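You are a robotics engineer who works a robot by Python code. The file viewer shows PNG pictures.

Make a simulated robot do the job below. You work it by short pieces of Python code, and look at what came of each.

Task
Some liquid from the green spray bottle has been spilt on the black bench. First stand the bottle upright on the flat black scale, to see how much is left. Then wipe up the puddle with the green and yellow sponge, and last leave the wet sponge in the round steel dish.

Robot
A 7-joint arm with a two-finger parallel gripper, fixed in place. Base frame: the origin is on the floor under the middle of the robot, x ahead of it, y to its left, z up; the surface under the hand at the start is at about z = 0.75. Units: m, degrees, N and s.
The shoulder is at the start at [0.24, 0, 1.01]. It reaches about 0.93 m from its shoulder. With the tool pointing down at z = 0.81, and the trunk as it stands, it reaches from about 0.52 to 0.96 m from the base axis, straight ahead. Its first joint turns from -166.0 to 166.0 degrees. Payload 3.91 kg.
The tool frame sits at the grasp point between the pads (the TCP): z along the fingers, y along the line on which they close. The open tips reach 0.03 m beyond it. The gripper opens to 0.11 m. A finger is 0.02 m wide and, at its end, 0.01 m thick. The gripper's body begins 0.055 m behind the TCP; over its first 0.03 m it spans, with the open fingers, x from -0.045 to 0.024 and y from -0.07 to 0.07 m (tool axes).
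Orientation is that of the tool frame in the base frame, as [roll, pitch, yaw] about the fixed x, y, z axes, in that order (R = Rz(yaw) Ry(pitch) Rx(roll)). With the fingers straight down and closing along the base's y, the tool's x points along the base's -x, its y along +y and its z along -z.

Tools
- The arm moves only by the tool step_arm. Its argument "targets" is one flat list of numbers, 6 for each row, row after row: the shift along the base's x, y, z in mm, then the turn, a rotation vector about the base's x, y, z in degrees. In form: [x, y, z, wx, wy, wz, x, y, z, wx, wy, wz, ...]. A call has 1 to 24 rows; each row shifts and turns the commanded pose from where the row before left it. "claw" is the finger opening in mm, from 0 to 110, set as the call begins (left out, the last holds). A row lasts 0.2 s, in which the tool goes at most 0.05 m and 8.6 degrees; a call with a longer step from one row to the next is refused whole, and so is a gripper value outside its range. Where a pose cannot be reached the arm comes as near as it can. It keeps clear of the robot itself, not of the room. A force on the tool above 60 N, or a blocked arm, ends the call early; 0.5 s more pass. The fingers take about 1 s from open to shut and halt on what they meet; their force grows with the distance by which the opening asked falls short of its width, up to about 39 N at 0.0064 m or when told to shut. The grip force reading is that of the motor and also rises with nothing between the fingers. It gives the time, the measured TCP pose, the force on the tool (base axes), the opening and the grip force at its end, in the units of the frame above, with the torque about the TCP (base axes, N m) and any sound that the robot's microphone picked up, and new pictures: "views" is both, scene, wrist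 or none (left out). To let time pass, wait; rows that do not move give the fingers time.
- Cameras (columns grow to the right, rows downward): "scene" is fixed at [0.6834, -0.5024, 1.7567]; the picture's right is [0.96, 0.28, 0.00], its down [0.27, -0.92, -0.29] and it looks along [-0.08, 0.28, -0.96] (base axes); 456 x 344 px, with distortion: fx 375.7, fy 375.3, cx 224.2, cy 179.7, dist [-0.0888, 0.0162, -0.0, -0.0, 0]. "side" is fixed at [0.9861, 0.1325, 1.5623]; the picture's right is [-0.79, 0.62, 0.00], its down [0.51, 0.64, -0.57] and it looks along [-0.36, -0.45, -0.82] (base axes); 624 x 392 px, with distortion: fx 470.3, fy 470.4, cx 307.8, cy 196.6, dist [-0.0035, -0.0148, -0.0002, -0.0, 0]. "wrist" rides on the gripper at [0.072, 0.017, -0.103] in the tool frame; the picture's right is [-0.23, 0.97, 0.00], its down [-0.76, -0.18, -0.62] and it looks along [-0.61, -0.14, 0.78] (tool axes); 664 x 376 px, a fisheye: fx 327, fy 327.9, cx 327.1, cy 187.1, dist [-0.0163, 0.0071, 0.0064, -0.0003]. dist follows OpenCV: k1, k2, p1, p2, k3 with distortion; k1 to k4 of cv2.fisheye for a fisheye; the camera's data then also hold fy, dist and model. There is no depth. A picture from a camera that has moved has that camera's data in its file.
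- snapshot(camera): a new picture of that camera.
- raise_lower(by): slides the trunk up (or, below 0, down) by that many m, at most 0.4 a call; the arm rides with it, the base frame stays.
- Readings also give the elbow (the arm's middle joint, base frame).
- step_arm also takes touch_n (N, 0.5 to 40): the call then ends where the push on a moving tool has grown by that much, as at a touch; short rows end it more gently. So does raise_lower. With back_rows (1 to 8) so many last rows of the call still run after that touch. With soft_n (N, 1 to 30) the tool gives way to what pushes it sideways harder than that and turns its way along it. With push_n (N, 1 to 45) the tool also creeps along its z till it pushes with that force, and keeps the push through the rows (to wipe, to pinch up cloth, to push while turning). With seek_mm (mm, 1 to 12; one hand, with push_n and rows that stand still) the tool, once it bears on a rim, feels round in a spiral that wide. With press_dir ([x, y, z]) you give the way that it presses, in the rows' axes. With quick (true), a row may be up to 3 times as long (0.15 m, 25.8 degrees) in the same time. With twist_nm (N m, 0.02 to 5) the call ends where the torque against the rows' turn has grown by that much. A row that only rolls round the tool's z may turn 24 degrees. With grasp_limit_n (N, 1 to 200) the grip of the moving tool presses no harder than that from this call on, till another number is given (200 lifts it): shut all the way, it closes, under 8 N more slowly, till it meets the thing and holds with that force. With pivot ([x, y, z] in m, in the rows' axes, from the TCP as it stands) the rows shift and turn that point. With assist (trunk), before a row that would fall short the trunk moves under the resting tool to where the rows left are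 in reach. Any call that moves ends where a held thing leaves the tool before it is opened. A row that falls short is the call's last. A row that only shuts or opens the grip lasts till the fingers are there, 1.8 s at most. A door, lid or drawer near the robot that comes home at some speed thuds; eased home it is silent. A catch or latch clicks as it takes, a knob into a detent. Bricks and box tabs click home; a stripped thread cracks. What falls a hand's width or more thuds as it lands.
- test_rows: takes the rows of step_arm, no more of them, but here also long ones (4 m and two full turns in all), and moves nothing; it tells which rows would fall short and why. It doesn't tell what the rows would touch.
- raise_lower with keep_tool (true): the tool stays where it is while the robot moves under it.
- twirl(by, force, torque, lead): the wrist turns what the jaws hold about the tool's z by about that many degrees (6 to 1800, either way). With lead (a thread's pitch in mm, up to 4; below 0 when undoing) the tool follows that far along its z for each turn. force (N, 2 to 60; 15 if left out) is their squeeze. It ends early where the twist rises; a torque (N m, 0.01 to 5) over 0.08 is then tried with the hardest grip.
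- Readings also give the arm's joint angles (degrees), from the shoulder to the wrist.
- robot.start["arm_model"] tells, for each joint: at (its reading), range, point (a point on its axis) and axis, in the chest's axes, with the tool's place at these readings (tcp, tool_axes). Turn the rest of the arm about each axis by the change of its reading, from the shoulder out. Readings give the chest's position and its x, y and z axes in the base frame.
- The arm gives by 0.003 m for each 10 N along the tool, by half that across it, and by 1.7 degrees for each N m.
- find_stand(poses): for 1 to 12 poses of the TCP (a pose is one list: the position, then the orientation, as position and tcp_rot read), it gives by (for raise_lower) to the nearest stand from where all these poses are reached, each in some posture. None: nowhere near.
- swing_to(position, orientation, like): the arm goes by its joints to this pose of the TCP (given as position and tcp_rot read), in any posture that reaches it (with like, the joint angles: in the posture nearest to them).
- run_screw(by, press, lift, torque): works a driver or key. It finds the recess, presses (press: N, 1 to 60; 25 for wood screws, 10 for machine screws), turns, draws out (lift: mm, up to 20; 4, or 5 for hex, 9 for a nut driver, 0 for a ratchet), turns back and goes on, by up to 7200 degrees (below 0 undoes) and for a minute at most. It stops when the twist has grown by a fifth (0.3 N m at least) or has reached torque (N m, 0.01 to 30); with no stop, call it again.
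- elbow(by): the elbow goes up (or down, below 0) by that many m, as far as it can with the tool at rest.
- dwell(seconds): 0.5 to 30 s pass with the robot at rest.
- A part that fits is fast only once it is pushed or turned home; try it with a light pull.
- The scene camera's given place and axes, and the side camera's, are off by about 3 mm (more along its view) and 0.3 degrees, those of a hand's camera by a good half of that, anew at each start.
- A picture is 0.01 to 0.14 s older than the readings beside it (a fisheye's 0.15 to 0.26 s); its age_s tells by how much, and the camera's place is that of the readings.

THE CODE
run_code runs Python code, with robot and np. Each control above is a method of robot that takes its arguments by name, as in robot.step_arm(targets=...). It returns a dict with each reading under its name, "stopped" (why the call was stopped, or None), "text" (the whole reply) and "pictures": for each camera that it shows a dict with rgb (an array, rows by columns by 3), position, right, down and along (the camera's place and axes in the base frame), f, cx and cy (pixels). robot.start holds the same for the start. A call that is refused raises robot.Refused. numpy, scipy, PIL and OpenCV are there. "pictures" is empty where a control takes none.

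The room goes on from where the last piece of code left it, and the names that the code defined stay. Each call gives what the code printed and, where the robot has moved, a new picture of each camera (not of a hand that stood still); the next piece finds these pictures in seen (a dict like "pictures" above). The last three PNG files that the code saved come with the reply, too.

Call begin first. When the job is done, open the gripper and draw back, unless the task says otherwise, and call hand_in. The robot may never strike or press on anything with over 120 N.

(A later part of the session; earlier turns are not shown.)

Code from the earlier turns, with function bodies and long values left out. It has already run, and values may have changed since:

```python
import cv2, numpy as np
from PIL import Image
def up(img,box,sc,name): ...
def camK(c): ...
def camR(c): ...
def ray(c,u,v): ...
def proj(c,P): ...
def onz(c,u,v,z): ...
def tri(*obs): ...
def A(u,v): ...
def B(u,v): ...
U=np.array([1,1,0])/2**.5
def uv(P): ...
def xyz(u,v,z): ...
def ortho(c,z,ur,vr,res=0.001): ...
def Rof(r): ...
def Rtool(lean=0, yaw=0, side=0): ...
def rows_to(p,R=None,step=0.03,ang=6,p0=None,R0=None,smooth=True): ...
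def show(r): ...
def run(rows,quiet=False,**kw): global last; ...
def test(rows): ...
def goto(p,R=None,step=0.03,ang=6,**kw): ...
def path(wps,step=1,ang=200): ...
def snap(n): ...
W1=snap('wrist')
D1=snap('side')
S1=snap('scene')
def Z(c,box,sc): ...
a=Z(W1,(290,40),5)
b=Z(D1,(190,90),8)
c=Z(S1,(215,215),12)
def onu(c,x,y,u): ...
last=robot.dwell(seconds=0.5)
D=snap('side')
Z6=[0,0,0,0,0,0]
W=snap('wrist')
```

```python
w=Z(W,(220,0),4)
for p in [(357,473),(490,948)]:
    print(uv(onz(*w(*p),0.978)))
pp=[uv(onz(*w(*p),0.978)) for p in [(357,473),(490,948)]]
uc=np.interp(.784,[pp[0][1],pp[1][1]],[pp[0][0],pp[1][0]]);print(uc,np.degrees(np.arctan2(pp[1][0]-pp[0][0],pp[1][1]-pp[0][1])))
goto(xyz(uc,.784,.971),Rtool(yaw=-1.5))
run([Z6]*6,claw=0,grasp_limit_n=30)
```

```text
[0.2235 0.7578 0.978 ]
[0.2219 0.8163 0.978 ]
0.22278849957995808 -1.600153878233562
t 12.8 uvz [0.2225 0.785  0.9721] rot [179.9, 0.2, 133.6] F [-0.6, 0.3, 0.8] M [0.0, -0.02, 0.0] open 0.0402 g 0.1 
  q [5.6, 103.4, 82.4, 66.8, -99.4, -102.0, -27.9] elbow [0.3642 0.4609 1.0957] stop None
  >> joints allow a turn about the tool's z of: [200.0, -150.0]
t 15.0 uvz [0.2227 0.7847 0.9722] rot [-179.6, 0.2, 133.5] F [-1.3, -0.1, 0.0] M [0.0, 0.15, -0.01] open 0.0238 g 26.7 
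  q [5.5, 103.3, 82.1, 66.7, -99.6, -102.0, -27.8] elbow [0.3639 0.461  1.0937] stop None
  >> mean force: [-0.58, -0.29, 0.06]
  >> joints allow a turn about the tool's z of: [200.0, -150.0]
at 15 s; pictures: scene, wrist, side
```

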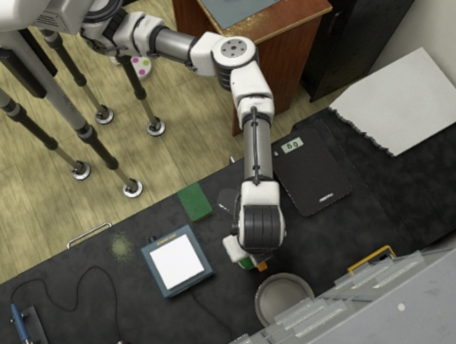

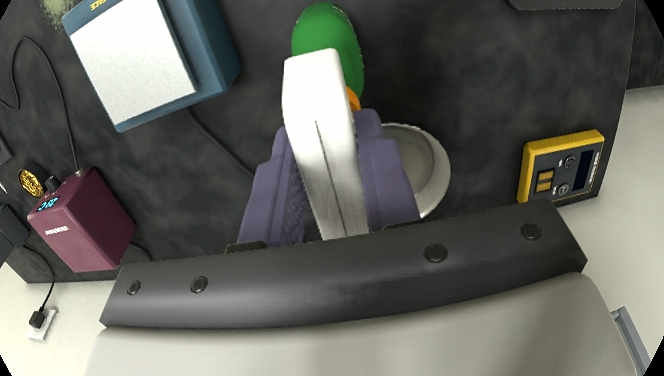

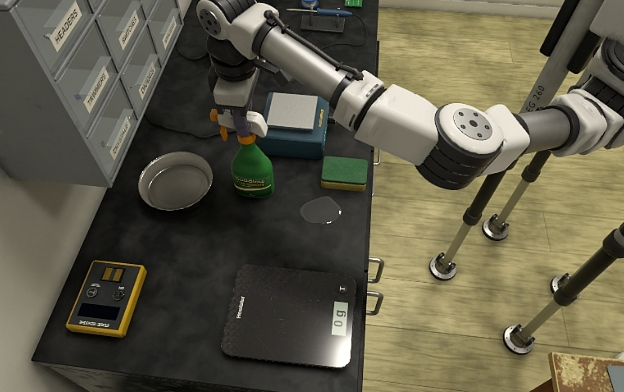

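```python
Rg=Rof(last)
goto(xyz(.2227,.7847,1.04),Rg,step=0.015)
last=robot.dwell(seconds=1);show(last)
for p in [(465,678),(862,722),(840,1045),(385,995)]: print(uv(onz(*A(*p),0.771)))
for p in [(535,170),(740,62),(895,325),(697,430)]: print(uv(onz(*B(*p),0.771)))
```

```text
t 16.9 uvz [0.2242 0.7854 1.0394] rot [-179.8, 0.1, 133.5] F [0.1, 0.3, -4.5] M [0.01, 0.01, -0.02] open 0.0238 g 26.6 
  q [8.4, 108.0, 79.5, 59.5, -101.0, -107.6, -24.9] elbow [0.345  0.4651 1.1285] stop None
  >> joints allow a turn about the tool's z of: [190.0, -150.0]
t 17.9 uvz [0.2239 0.7849 1.0376] rot [-179.8, 0.1, 133.5] F [0.1, 0.3, -5.2] M [0.01, 0.0, -0.01] open 0.0238 g 27.1 
  q [8.4, 108.0, 79.5, 59.6, -100.9, -107.5, -24.9] elbow [0.345  0.4651 1.1285] stop None
  >> mean force: [-0.23, 0.16, -5.23]
[0.405  0.7724 0.771 ]
[0.4056 0.5603 0.771 ]
[0.5721 0.5606 0.771 ]
[0.5745 0.7773 0.771 ]
[0.4062 0.5613 0.771 ]
[0.5789 0.5608 0.771 ]
[0.5659 0.7782 0.771 ]
[0.407  0.7734 0.771 ]
at 18 s; pictures: scene, wrist, side
```

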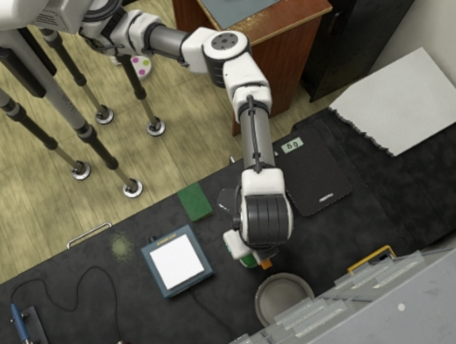

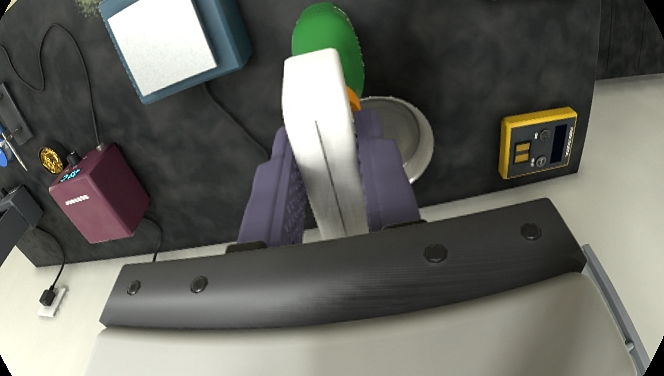

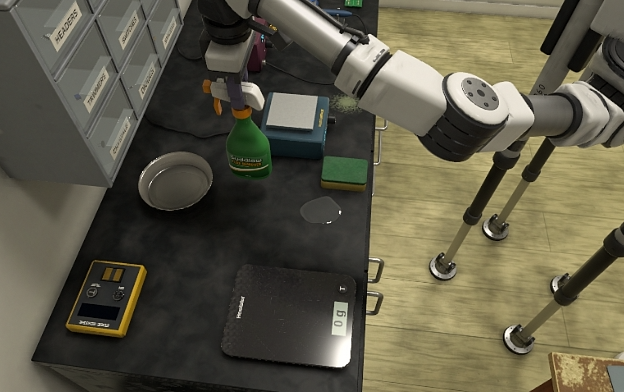

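```python
goto(xyz(.489,.68,1.04),Rg,step=0.02)
last=robot.dwell(seconds=.5);show(last)
```

```text
t 22.0 uvz [0.4892 0.6797 1.0415] rot [-179.8, 0.2, 133.5] F [-0.1, -0.3, -6.0] M [0.01, -0.01, -0.01] open 0.0238 g 27.1 
  q [-21.0, 106.3, 75.9, 64.9, -99.7, -109.1, -1.1] elbow [0.4678 0.3425 1.125 ] stop None
  >> joints allow a turn about the tool's z of: [170.0, -170.0]
t 22.5 uvz [0.4892 0.6796 1.0412] rot [-179.8, 0.1, 133.5] F [0.5, -0.2, -5.4] M [0.0, 0.0, -0.01] open 0.0238 g 27.2 
  q [-21.1, 106.3, 75.9, 64.9, -99.7, -109.1, -1.1] elbow [0.4678 0.3425 1.125 ] stop None
  >> mean force: [0.3, 0.15, -5.1]
at 22 s; pictures: scene, wrist, side
```

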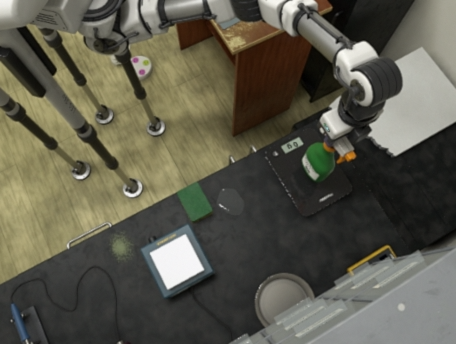

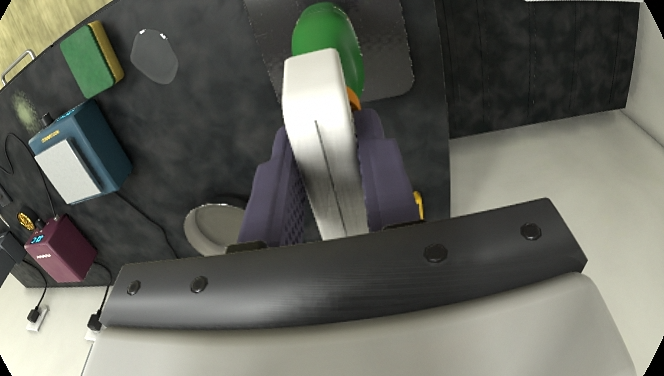

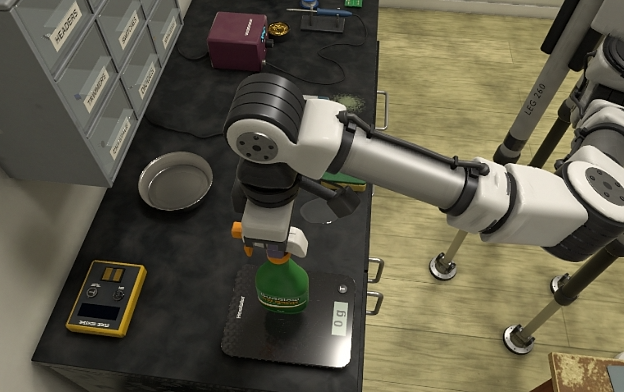

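```python
W2=seen['wrist']
goto(xyz(.489,.68,1.006),Rg,step=0.012,touch_n=4)
run([[0,0,-1.5,0,0,0]]*18,touch_n=3.5)
last=robot.dwell(seconds=.8);show(last)
```

```text
t 24.6 uvz [0.4894 0.6804 1.0061] rot [-179.8, 0.1, 133.5] F [-0.1, -0.6, -5.4] M [0.0, 0.0, -0.01] open 0.0238 g 26.6 
  q [-22.5, 103.0, 76.5, 68.9, -97.9, -106.9, -2.6] elbow [0.4785 0.3342 1.104 ] stop None
  >> joints allow a turn about the tool's z of: [170.0, -170.0]
t 27.9 uvz [0.4894 0.6809 0.989 ] rot [-179.8, 0.1, 133.5] F [0.0, 0.6, -4.3] M [-0.02, -0.04, -0.02] open 0.0238 g 26.9 
  q [-23.2, 102.0, 77.5, 70.5, -97.6, -105.4, -3.2] elbow [0.4833 0.3297 1.096 ] stop stopped in row 14: the force on the tool changed by as much as was asked; the commanded pose now lies on the row's line, as far along as the tool got
  >> joints allow a turn about the tool's z of: [170.0, -170.0]
  >> stopped in row 14: the force on the tool changed by as much as was asked; the commanded pose now lies on the row's line, as far along as the tool got
t 28.7 uvz [0.4895 0.6809 0.989 ] rot [-179.8, 0.1, 133.5] F [0.5, 0.6, -6.0] M [0.02, 0.01, 0.01] open 0.0238 g 27.0 
  q [-23.2, 102.0, 77.5, 70.5, -97.6, -105.4, -3.2] elbow [0.4835 0.3292 1.0963] stop None
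  >> mean force: [0.08, 0.13, -5.1]
at 29 s; pictures: scene, wrist, side
```

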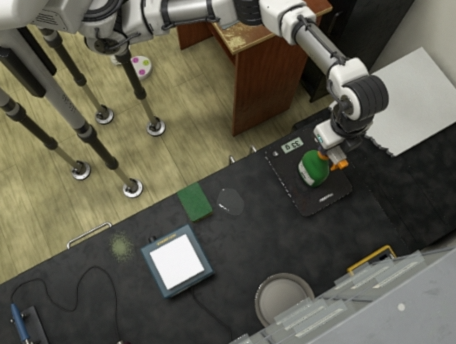

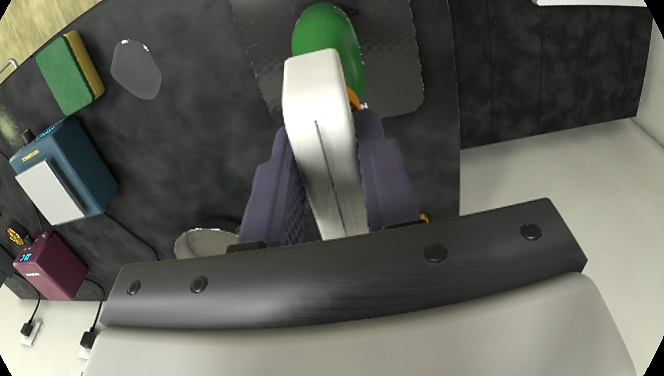

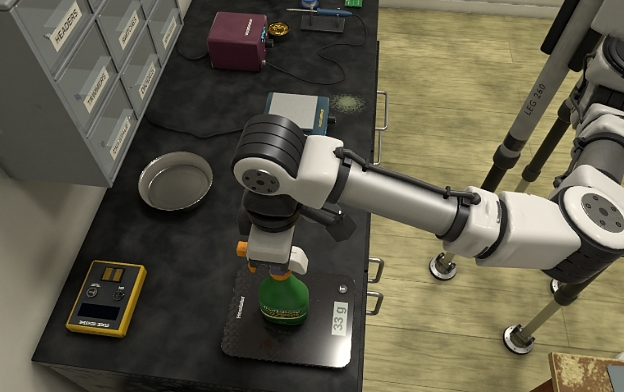

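```python
run([[0,0,-.75,0,0,0]]*2+[Z6]*3)
if last['wrist_force'][2]<-2.5: run([[0,0,-.5,0,0,0]]*2+[Z6]*3)
```

```text
t 29.7 uvz [0.4895 0.6808 0.989 ] rot [-179.8, 0.2, 133.5] F [-0.6, 0.0, 0.0] M [0.03, -0.02, 0.0] open 0.0238 g 26.4 
  q [-23.7, 103.9, 80.5, 70.7, -100.4, -103.1, -2.9] elbow [0.4793 0.3282 1.1049] stop None
  >> mean force: [-0.2, 0.01, -0.53]
  >> joints allow a turn about the tool's z of: [170.0, -170.0]
at 30 s; pictures: scene, wrist, side
```

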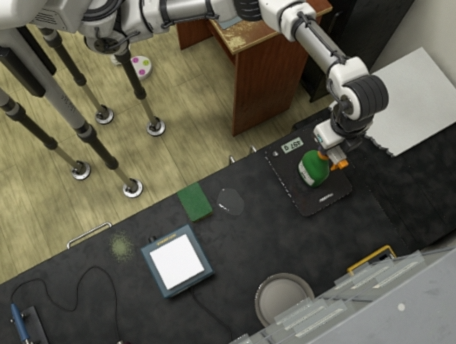

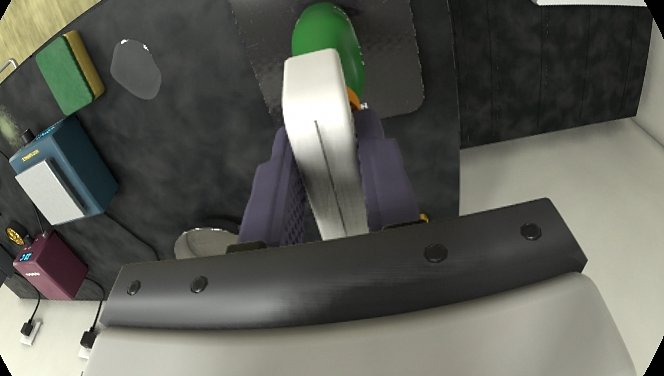

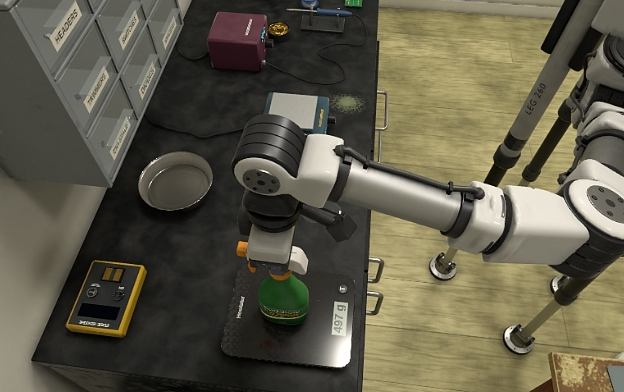

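```python
run([Z6]*3,claw=32);run([Z6]*3,claw=70)
goto(xyz(.4895,.681,1.09),Rg,step=0.025)
last=robot.dwell(seconds=1.5)
D=snap('side');up(D['rgb'],(210,200,380,380),5,'a.png')
```

```text
t 31.1 uvz [0.4897 0.6812 0.9891] rot [-179.8, 0.2, 133.5] F [-1.1, -0.6, 0.2] M [-0.01, -0.01, 0.01] open 0.032 g 0.0 
  q [-23.6, 103.8, 80.4, 70.5, -100.3, -103.2, -2.8] elbow [0.483  0.3286 1.1037] stop None
  >> mean force: [-0.22, 0.07, -0.88]
  >> joints allow a turn about the tool's z of: [170.0, -170.0]
t 32.5 uvz [0.4897 0.6811 0.989 ] rot [-179.8, 0.2, 133.5] F [-0.3, 0.1, 0.2] M [0.02, -0.03, -0.03] open 0.07 g 0.0 
  q [-23.6, 103.8, 80.4, 70.5, -100.3, -103.2, -2.8] elbow [0.483  0.3286 1.1037] stop None
  >> mean force: [0.17, 0.08, 0.09]
  >> joints allow a turn about the tool's z of: [170.0, -170.0]
t 34.6 uvz [0.4888 0.6797 1.0883] rot [-179.8, 0.2, 133.5] F [1.4, 0.3, -0.5] M [0.0, -0.03, 0.03] open 0.07 g 0.0 
  q [-18.6, 111.2, 76.6, 58.3, -102.4, -111.8, 1.8] elbow [0.4513 0.3477 1.1506] stop None
  >> joints allow a turn about the tool's z of: [170.0, -180.0]
at 36 s; pictures: scene, wrist, side, a.png
```

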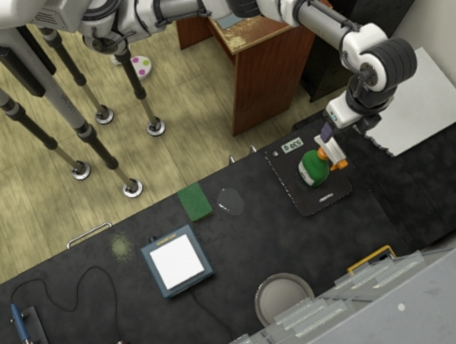

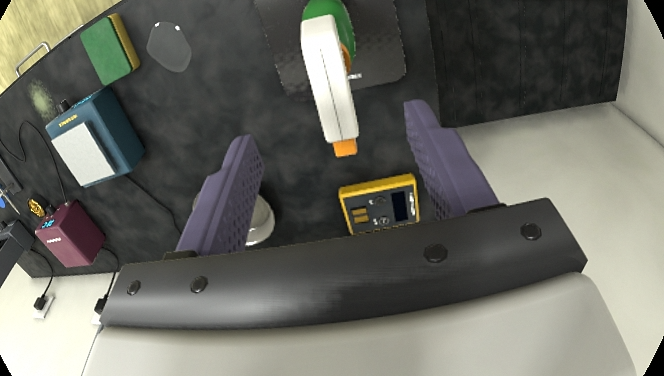

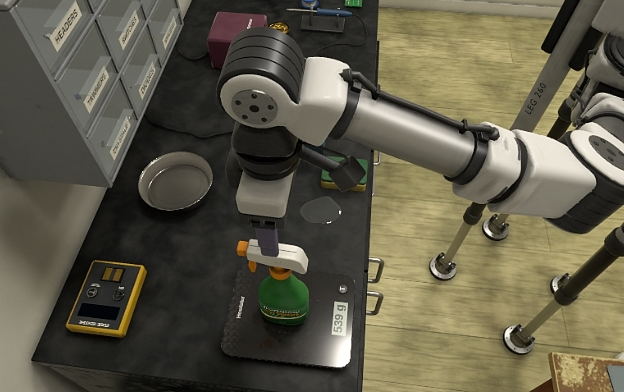

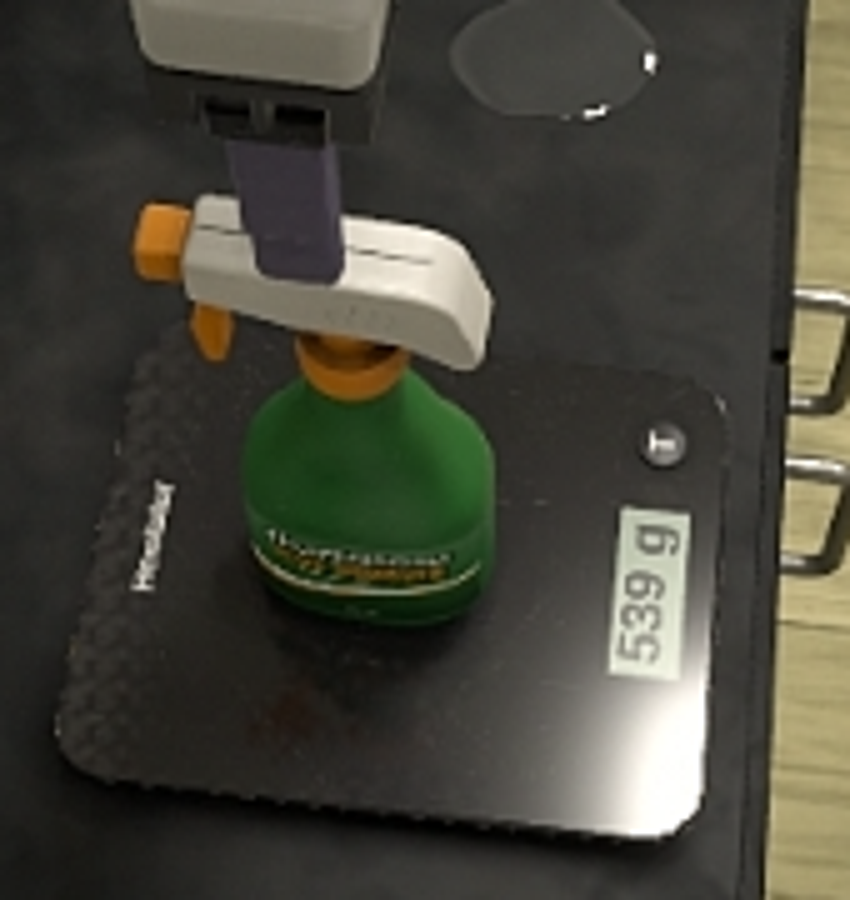

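```python
goto(xyz(.30,.60,1.08),Rtool(),step=0.035)
goto(xyz(.19,.57,.92),Rtool(),step=0.035,claw=90)
last=robot.dwell(seconds=.5);show(last)
W3=snap('wrist');D3=snap('side');S3=snap('scene')
up(W3['rgb'],(200,0,520,220),3.5,'a.png')
Image.fromarray(np.vstack([ortho(W3,.785,(.08,.35),(.5,.72),.0004),ortho(W3,.753,(.08,.35),(.5,.72),.0004)])).save('b.png')
```

```text
t 38.3 uvz [0.2994 0.5992 1.0791] rot [-179.6, 0.0, 135.1] F [0.1, -0.2, 0.1] M [0.02, -0.01, 0.0] open 0.07 g 0.0 
  q [-26.7, 112.7, 67.8, 98.3, -117.0, -106.5, -35.3] elbow [0.4714 0.3032 1.1649] stop None
  >> joints allow a turn about the tool's z of: [210.0, -140.0]
t 40.5 uvz [0.1913 0.5708 0.9213] rot [-179.9, 0.1, 135.1] F [0.5, -0.8, -0.1] M [0.01, -0.03, 0.03] open 0.0902 g 0.1 
  q [-21.2, 105.9, 80.6, 120.8, -108.4, -89.6, -56.0] elbow [0.4727 0.3412 1.1185] stop None
  >> joints allow a turn about the tool's z of: [230.0, -120.0]
t 41.0 uvz [0.1912 0.5708 0.9209] rot [-179.9, 0.1, 135.1] F [0.1, 0.3, 0.6] M [-0.01, -0.03, 0.01] open 0.0902 g 0.0 
  q [-21.2, 105.9, 80.6, 120.8, -108.4, -89.5, -56.0] elbow [0.471  0.3381 1.1195] stop None
  >> mean force: [0.13, -0.23, 0.16]
at 41 s; pictures: scene, wrist, side, a.png, b.png
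```

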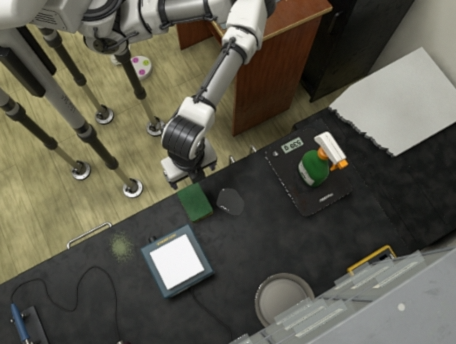

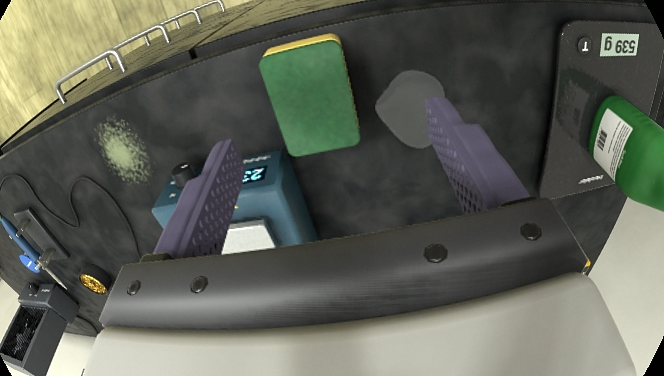

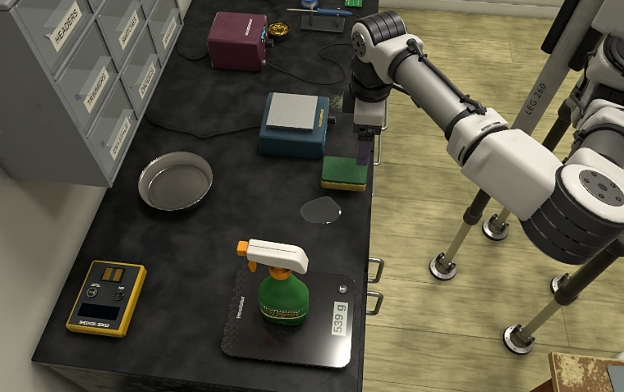

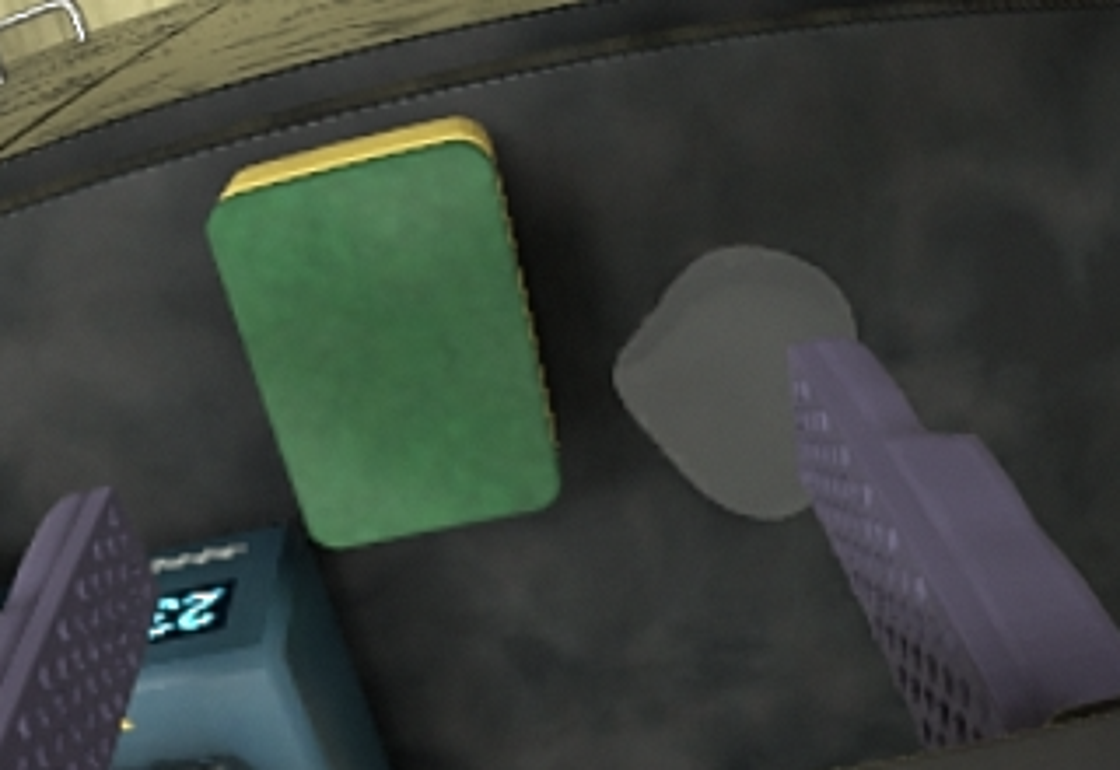

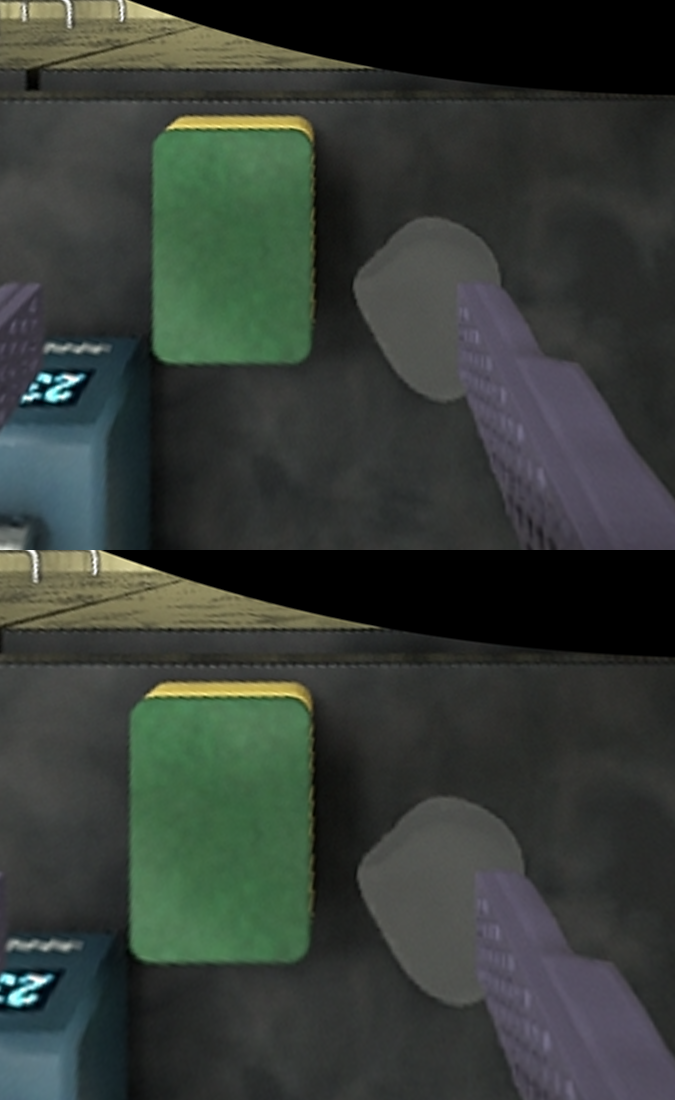

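```python
def gmask(o): 
    o=o.astype(int); return (o[...,1]>o[...,0]+15)&(o[...,1]>o[...,2]+8)
for z in [.775,.78,.785,.79]:
    out=[]
    for c_ in (W3,W2,D3,S3):
        m=gmask(ortho(c_,z,(.12,.23),(.53,.655),.0005))
        n,lab,st,ce=cv2.connectedComponentsWithStats(m.astype(np.uint8));i=1+np.argmax(st[1:,4])
        out.append(np.round([.12+ce[i,0]*.0005,.53+ce[i,1]*.0005],4))
    print(z,out)
ims=[]
for z in [.755,.785,.795]:
    ims.append(np.hstack([ortho(c_,z,(.15,.35),(.83,1.04),.0006) for c_ in (W1,D3,S3)]))
Image.fromarray(np.vstack(ims)).save('a.png')
```

```text
0.775 [array([0.1709, 0.6029]), array([0.1652, 0.5995]), array([0.1633, 0.6026]), array([0.1709, 0.5939])]
0.78 [array([0.1716, 0.6008]), array([0.1699, 0.5996]), array([0.1673, 0.6026]), array([0.1706, 0.5951])]
0.785 [array([0.1724, 0.5986]), array([0.1745, 0.5997]), array([0.1713, 0.6026]), array([0.1704, 0.5964])]
0.79 [array([0.1732, 0.5965]), array([0.1792, 0.5998]), array([0.1752, 0.6027]), array([0.1702, 0.5976])]
at 41 s; pictures: a.png
```

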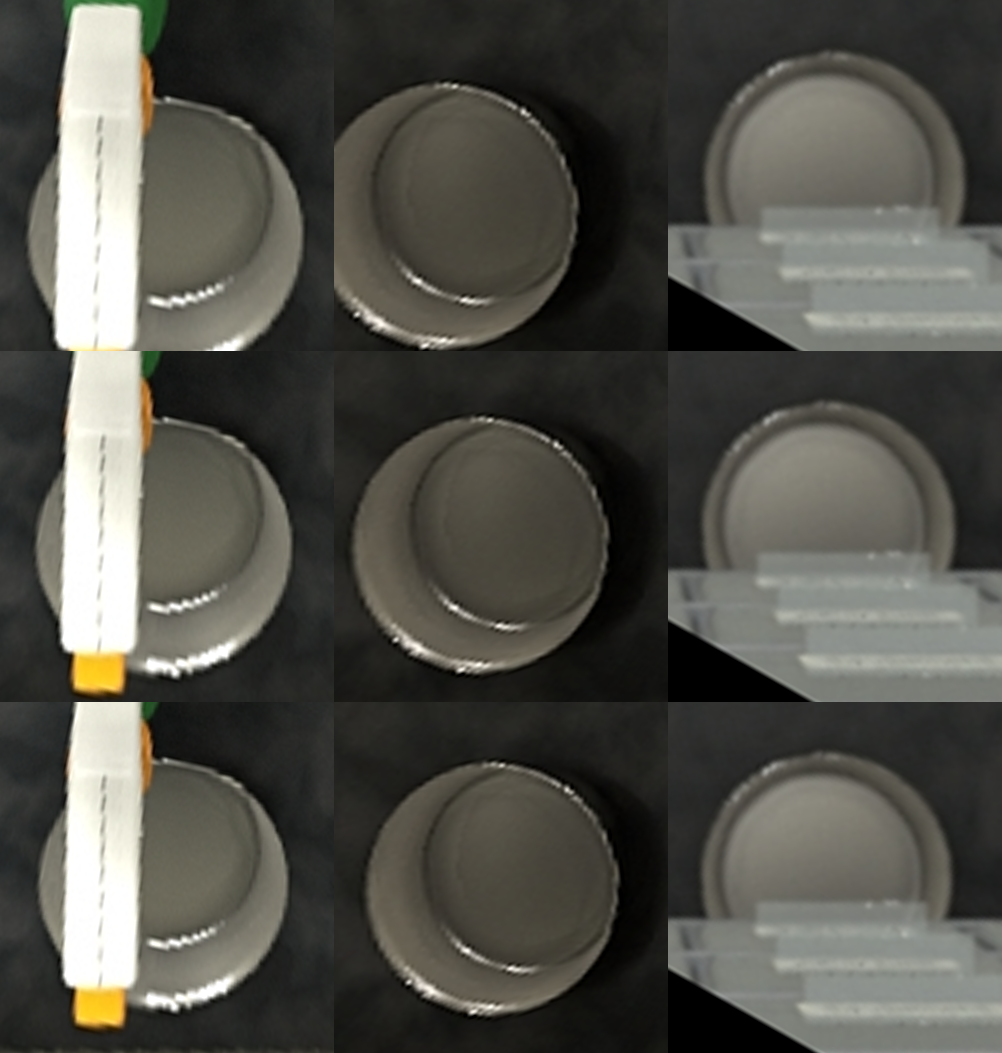

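```python
RL=Rtool(35)
test(path([(xyz(.173,.5865,.86),RL),(xyz(.173,.5865,.79),RL),(xyz(.173,.5865,.82),RL),(xyz(.257,.628,.79),RL),(xyz(.33,.628,.79),RL),(xyz(.247,.8,.855),RL),(xyz(.247,.925,.855),RL),(xyz(.247,.925,.79),RL)]))
goto(xyz(.173,.5865,.85),RL,step=0.02,ang=5,claw=86)
last=robot.dwell(seconds=.5);show(last)
```

```text
every row is in reach
t 43.3 uvz [0.1723 0.5889 0.8503] rot [-179.9, 34.9, 134.9] F [-0.1, 0.4, 0.1] M [0.0, 0.01, -0.05] open 0.0862 g 0.2 
  q [-26.4, 99.7, 93.1, 142.2, -58.8, -70.9, -79.0] elbow [0.4926 0.3165 1.0785] stop None
  >> joints allow a turn about the tool's z of: [260.0, -130.0]
t 43.8 uvz [0.1725 0.5887 0.8507] rot [-180.0, 34.9, 134.9] F [0.8, -0.6, 0.1] M [-0.01, -0.01, -0.02] open 0.0862 g 0.1 
  q [-26.4, 99.7, 93.0, 142.2, -59.0, -70.9, -79.0] elbow [0.497  0.3134 1.0775] stop None
  >> mean force: [-0.35, -0.42, -0.04]
at 44 s; pictures: scene, wrist, side
```

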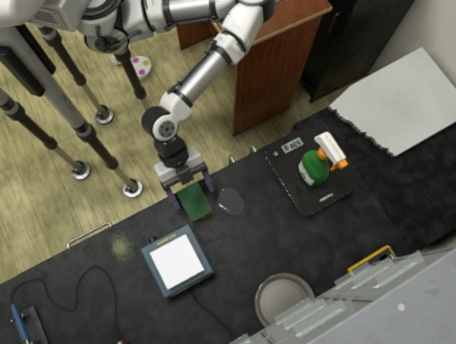

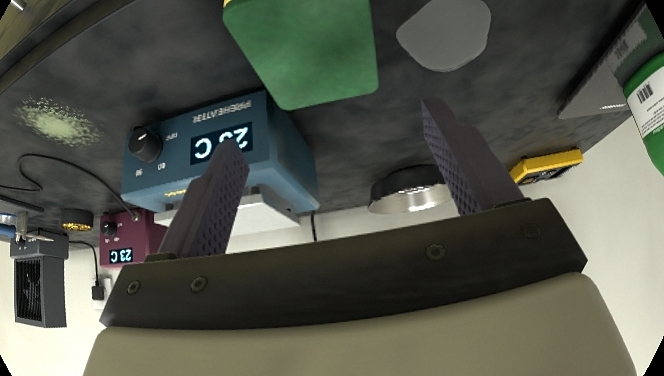

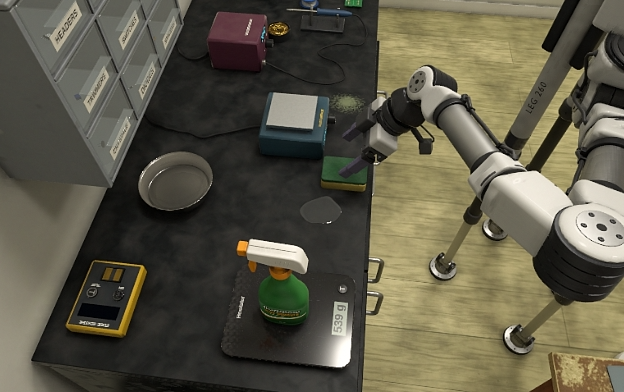

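```python
W4=seen['wrist']
Image.fromarray(np.vstack([ortho(W4,.783,(.08,.35),(.5,.72),.0004),ortho(W4,.752,(.08,.35),(.5,.72),.0004)])).save('b.png')
goto(xyz(.173,.5865,.791),RL,step=0.01,touch_n=4)
last=robot.dwell(seconds=.5);show(last)
D=snap('side');up(D['rgb'],(280,100,440,240),6,'a.png')
```

```text
t 46.7 uvz [0.173  0.5844 0.7918] rot [-180.0, 34.9, 134.9] F [0.0, -0.2, 0.0] M [-0.01, -0.01, 0.0] open 0.0862 g 0.0 
  q [-25.1, 93.6, 104.1, 141.4, -45.9, -70.1, -81.5] elbow [0.4948 0.3238 1.0349] stop None
  >> joints allow a turn about the tool's z of: [280.0, -160.0]
t 47.2 uvz [0.1729 0.5843 0.7921] rot [-180.0, 34.9, 134.9] F [0.6, 0.1, 0.3] M [0.01, 0.01, 0.03] open 0.0862 g 0.0 
  q [-25.1, 93.6, 104.0, 141.5, -45.9, -70.1, -81.5] elbow [0.4948 0.3238 1.0349] stop None
  >> mean force: [-0.11, 0.35, -0.09]
at 47 s; pictures: scene, wrist, side, b.png, a.png
```

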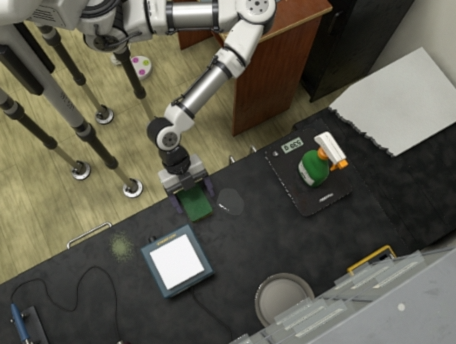

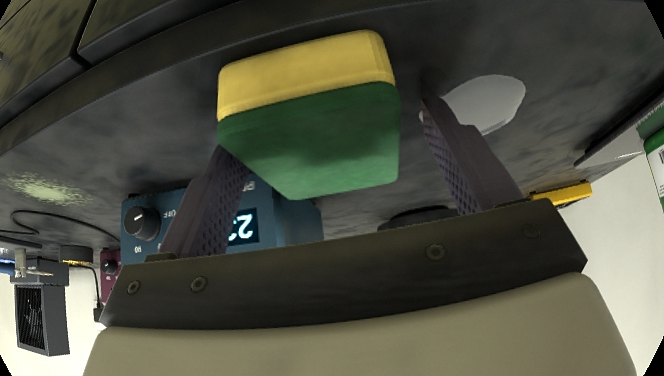

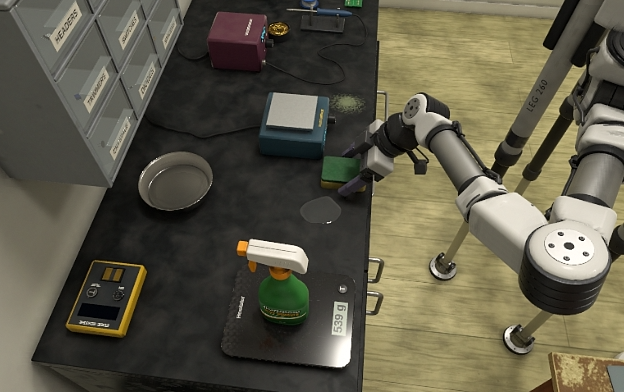

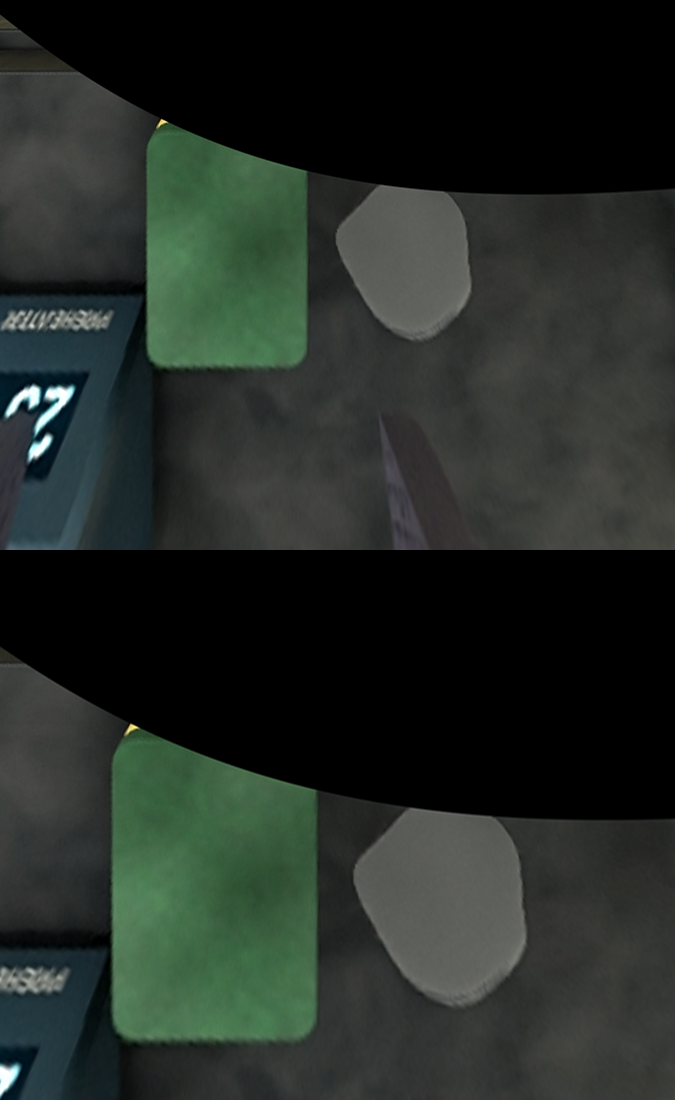

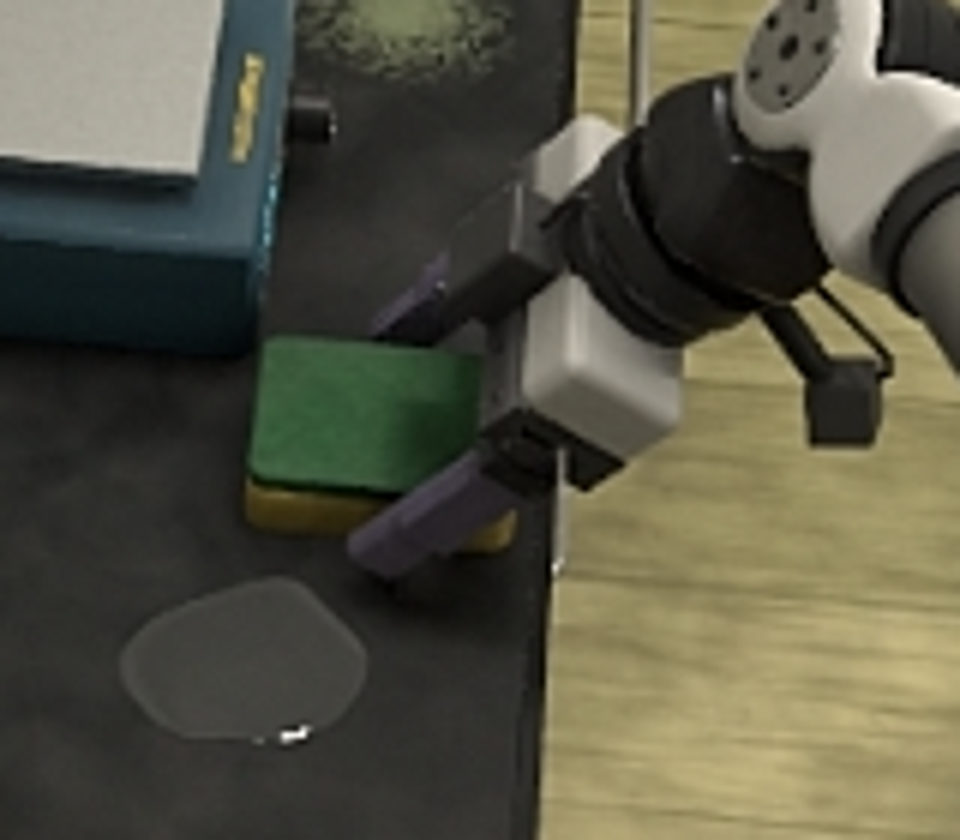

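```python
W5=seen['wrist']
Image.fromarray(np.vstack([ortho(W5,.783,(.08,.35),(.5,.72),.0004),ortho(W5,.752,(.08,.35),(.5,.72),.0004)])).save('b.png')
goto(xyz(.172,.5875,.7905),RL,step=0.01)
run([Z6]*8,claw=0,grasp_limit_n=10)
last=robot.dwell(seconds=.5);show(last)
```

```text
t 47.6 uvz [0.1714 0.5873 0.7882] rot [-180.0, 34.9, 134.9] F [0.4, 0.0, 0.5] M [-0.03, -0.01, 0.0] open 0.0862 g 0.0 
  q [-24.6, 93.3, 104.2, 140.9, -45.7, -70.2, -81.6] elbow [0.4953 0.3272 1.0366] stop None
  >> joints allow a turn about the tool's z of: [280.0, -160.0]
t 53.0 uvz [0.1712 0.5863 0.7895] rot [179.9, 35.2, 135.1] F [0.7, 0.2, 1.2] M [0.03, 0.02, 0.0] open 0.0445 g 6.5 
  q [-24.5, 93.0, 104.3, 141.2, -45.0, -70.9, -82.1] elbow [0.4929 0.328  1.0324] stop None
  >> mean force: [-0.02, -0.1, 1.14]
  >> joints allow a turn about the tool's z of: [280.0, -160.0]
t 53.5 uvz [0.1712 0.5863 0.7895] rot [179.9, 35.2, 135.1] F [0.0, 0.1, 2.1] M [0.0, -0.04, 0.01] open 0.0445 g 5.6 
  q [-24.5, 93.0, 104.3, 141.2, -45.0, -70.9, -82.1] elbow [0.4929 0.328  1.0324] stop None
  >> mean force: [0.0, -0.23, 1.45]
at 54 s; pictures: scene, wrist, side, b.png
```

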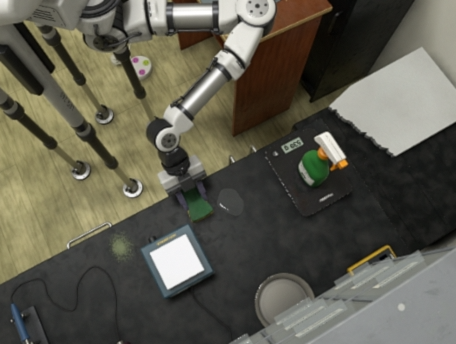

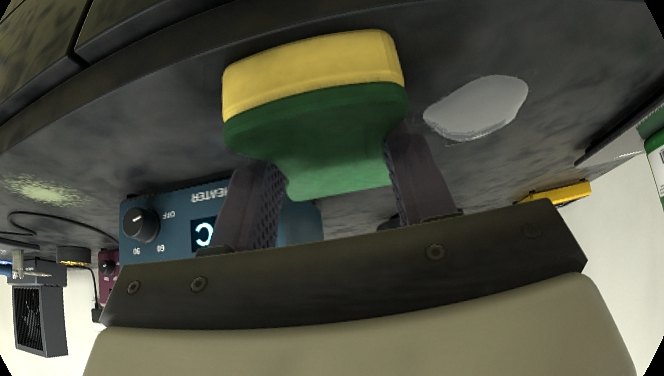

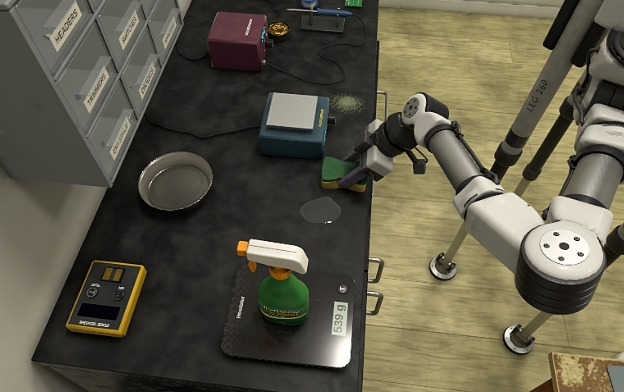

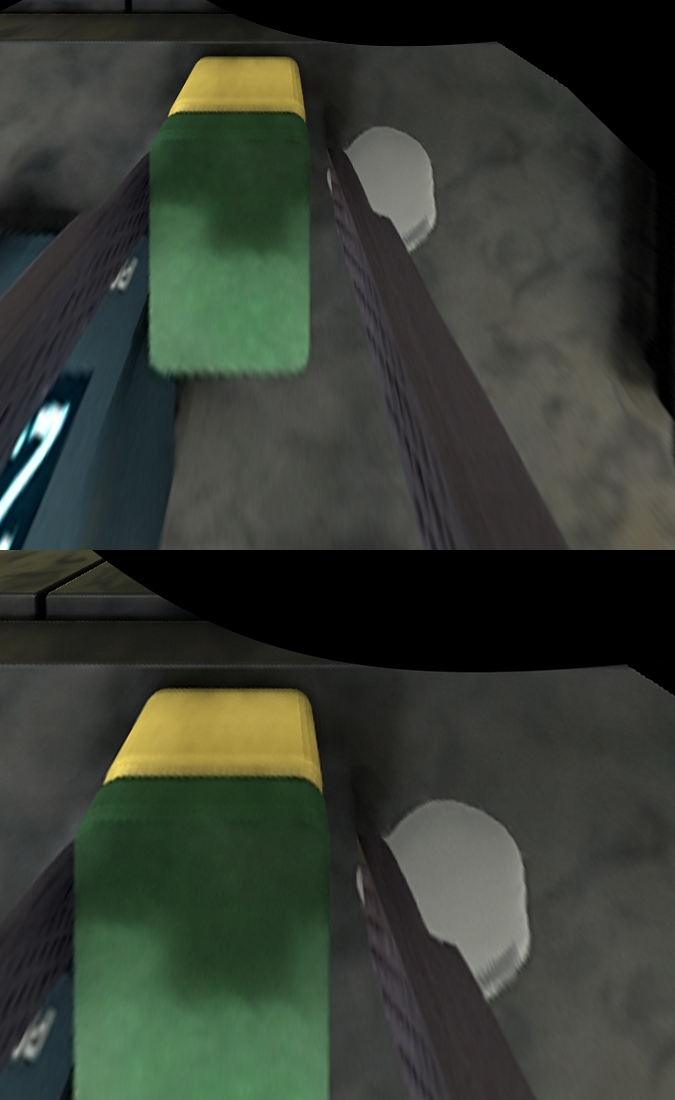

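```python
goto(xyz(.172,.5865,.815),RL,step=0.01)
goto(xyz(.2565,.628,.815),RL,step=0.02)
last=robot.dwell(seconds=.8);show(last)
D=snap('side');up(D['rgb'],(260,120,420,260),6,'a.png')
```

```text
t 55.0 uvz [0.1739 0.5872 0.8147] rot [179.8, 35.2, 135.1] F [0.3, 0.1, -0.8] M [0.04, -0.01, -0.04] open 0.0431 g 5.9 
  q [-25.5, 97.0, 98.6, 141.9, -52.1, -70.7, -80.9] elbow [0.4943 0.3246 1.0517] stop None
  >> joints allow a turn about the tool's z of: [270.0, -150.0]
t 57.2 uvz [0.2571 0.6278 0.8132] rot [-179.7, 34.8, 134.9] F [1.0, -0.8, -0.1] M [0.01, 0.0, 0.03] open 0.0431 g 5.7 
  q [-34.7, 98.0, 99.3, 132.7, -57.9, -58.6, -64.5] elbow [0.5151 0.2662 1.0622] stop None
  >> joints allow a turn about the tool's z of: [250.0, -170.0]
t 58.0 uvz [0.2568 0.6279 0.8134] rot [-179.7, 34.8, 134.9] F [0.1, -0.4, 0.5] M [0.0, 0.01, 0.03] open 0.0431 g 6.5 
  q [-34.6, 98.0, 99.3, 132.7, -57.8, -58.6, -64.5] elbow [0.5143 0.2682 1.0604] stop None
  >> mean force: [0.19, 0.22, -0.05]
at 58 s; pictures: scene, wrist, side, a.png
```

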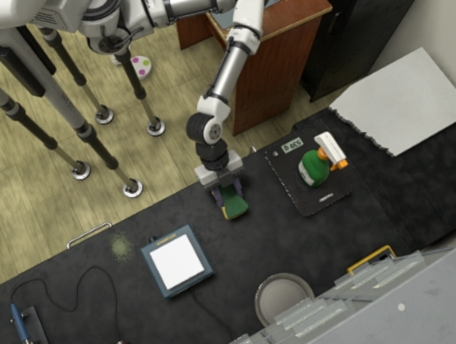

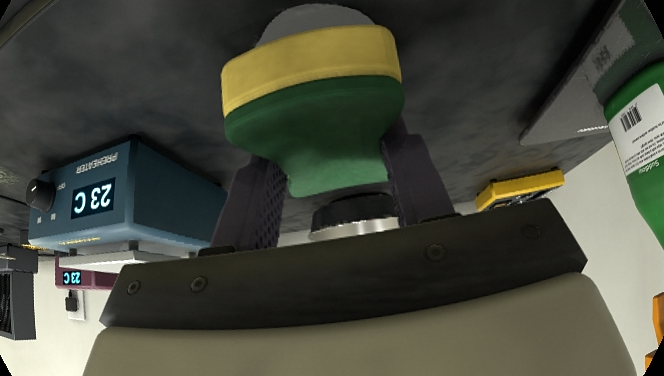

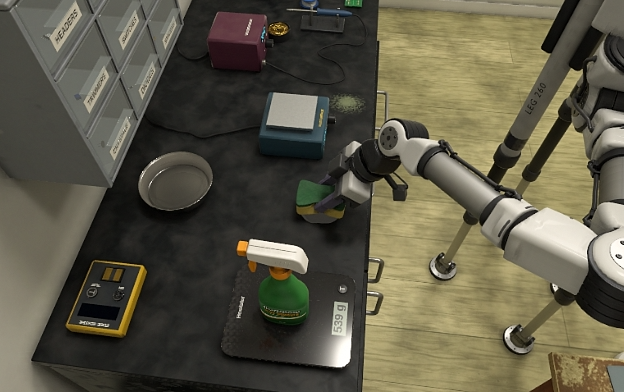

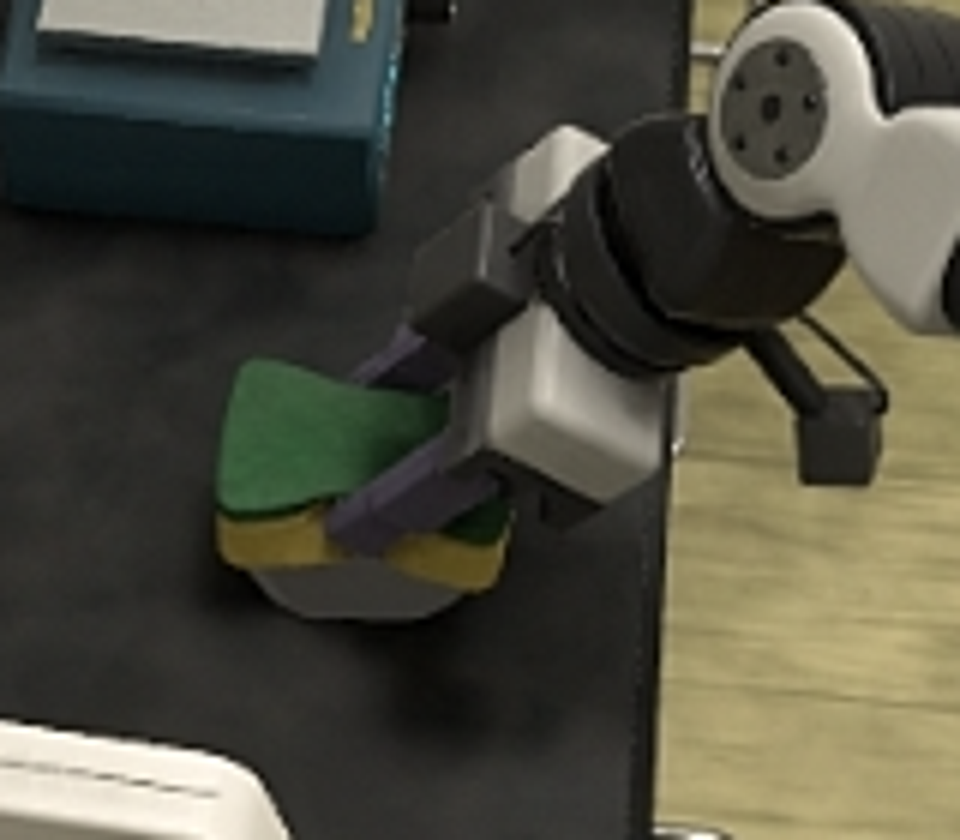

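```python
goto(xyz(.2565,.628,.797),RL,step=0.006)
for i in range(7):
    r=run([[0,0,-1.5,0,0,0]]+[Z6]*4,quiet=True)
    fz=float(r['text'].split('mean force: [')[1].split(']')[0].split(',')[2])
    print(uv(r['position']),fz,r['opening'])
    if fz>2.5 or r['position'][2]<0.786: break
last=robot.dwell(seconds=2);show(last)
D=snap('side');up(D['rgb'],(260,120,420,260),6,'a.png')
```

```text
t 59.4 uvz [0.256  0.6269 0.7973] rot [179.7, 35.1, 135.1] F [0.5, 0.6, 0.4] M [-0.02, -0.01, 0.02] open 0.0431 g 6.1 
  q [-34.0, 96.2, 101.4, 132.7, -54.1, -59.4, -66.1] elbow [0.5168 0.2746 1.0472] stop None
  >> joints allow a turn about the tool's z of: [260.0, -170.0]
[0.2555 0.6278 0.7977] -0.56 0.0431
[0.2557 0.6283 0.7966] -0.14 0.0431
[0.2545 0.6288 0.794 ] -0.1 0.0431
[0.2554 0.6283 0.7932] 0.2 0.0435
[0.2566 0.6284 0.7909] 1.0 0.0435
[0.2547 0.6286 0.7904] 1.69 0.0436
[0.2547 0.6278 0.788 ] 2.87 0.0436
t 69.1 uvz [0.2547 0.6278 0.788 ] rot [179.6, 35.1, 135.1] F [0.2, 0.4, 3.7] M [-0.03, -0.04, 0.0] open 0.0436 g 7.1 
  q [-33.6, 95.0, 102.6, 132.3, -52.3, -59.4, -66.5] elbow [0.5107 0.2745 1.0376] stop None
  >> mean force: [0.3, 0.35, 2.69]
at 69 s; pictures: scene, wrist, side, a.png
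```

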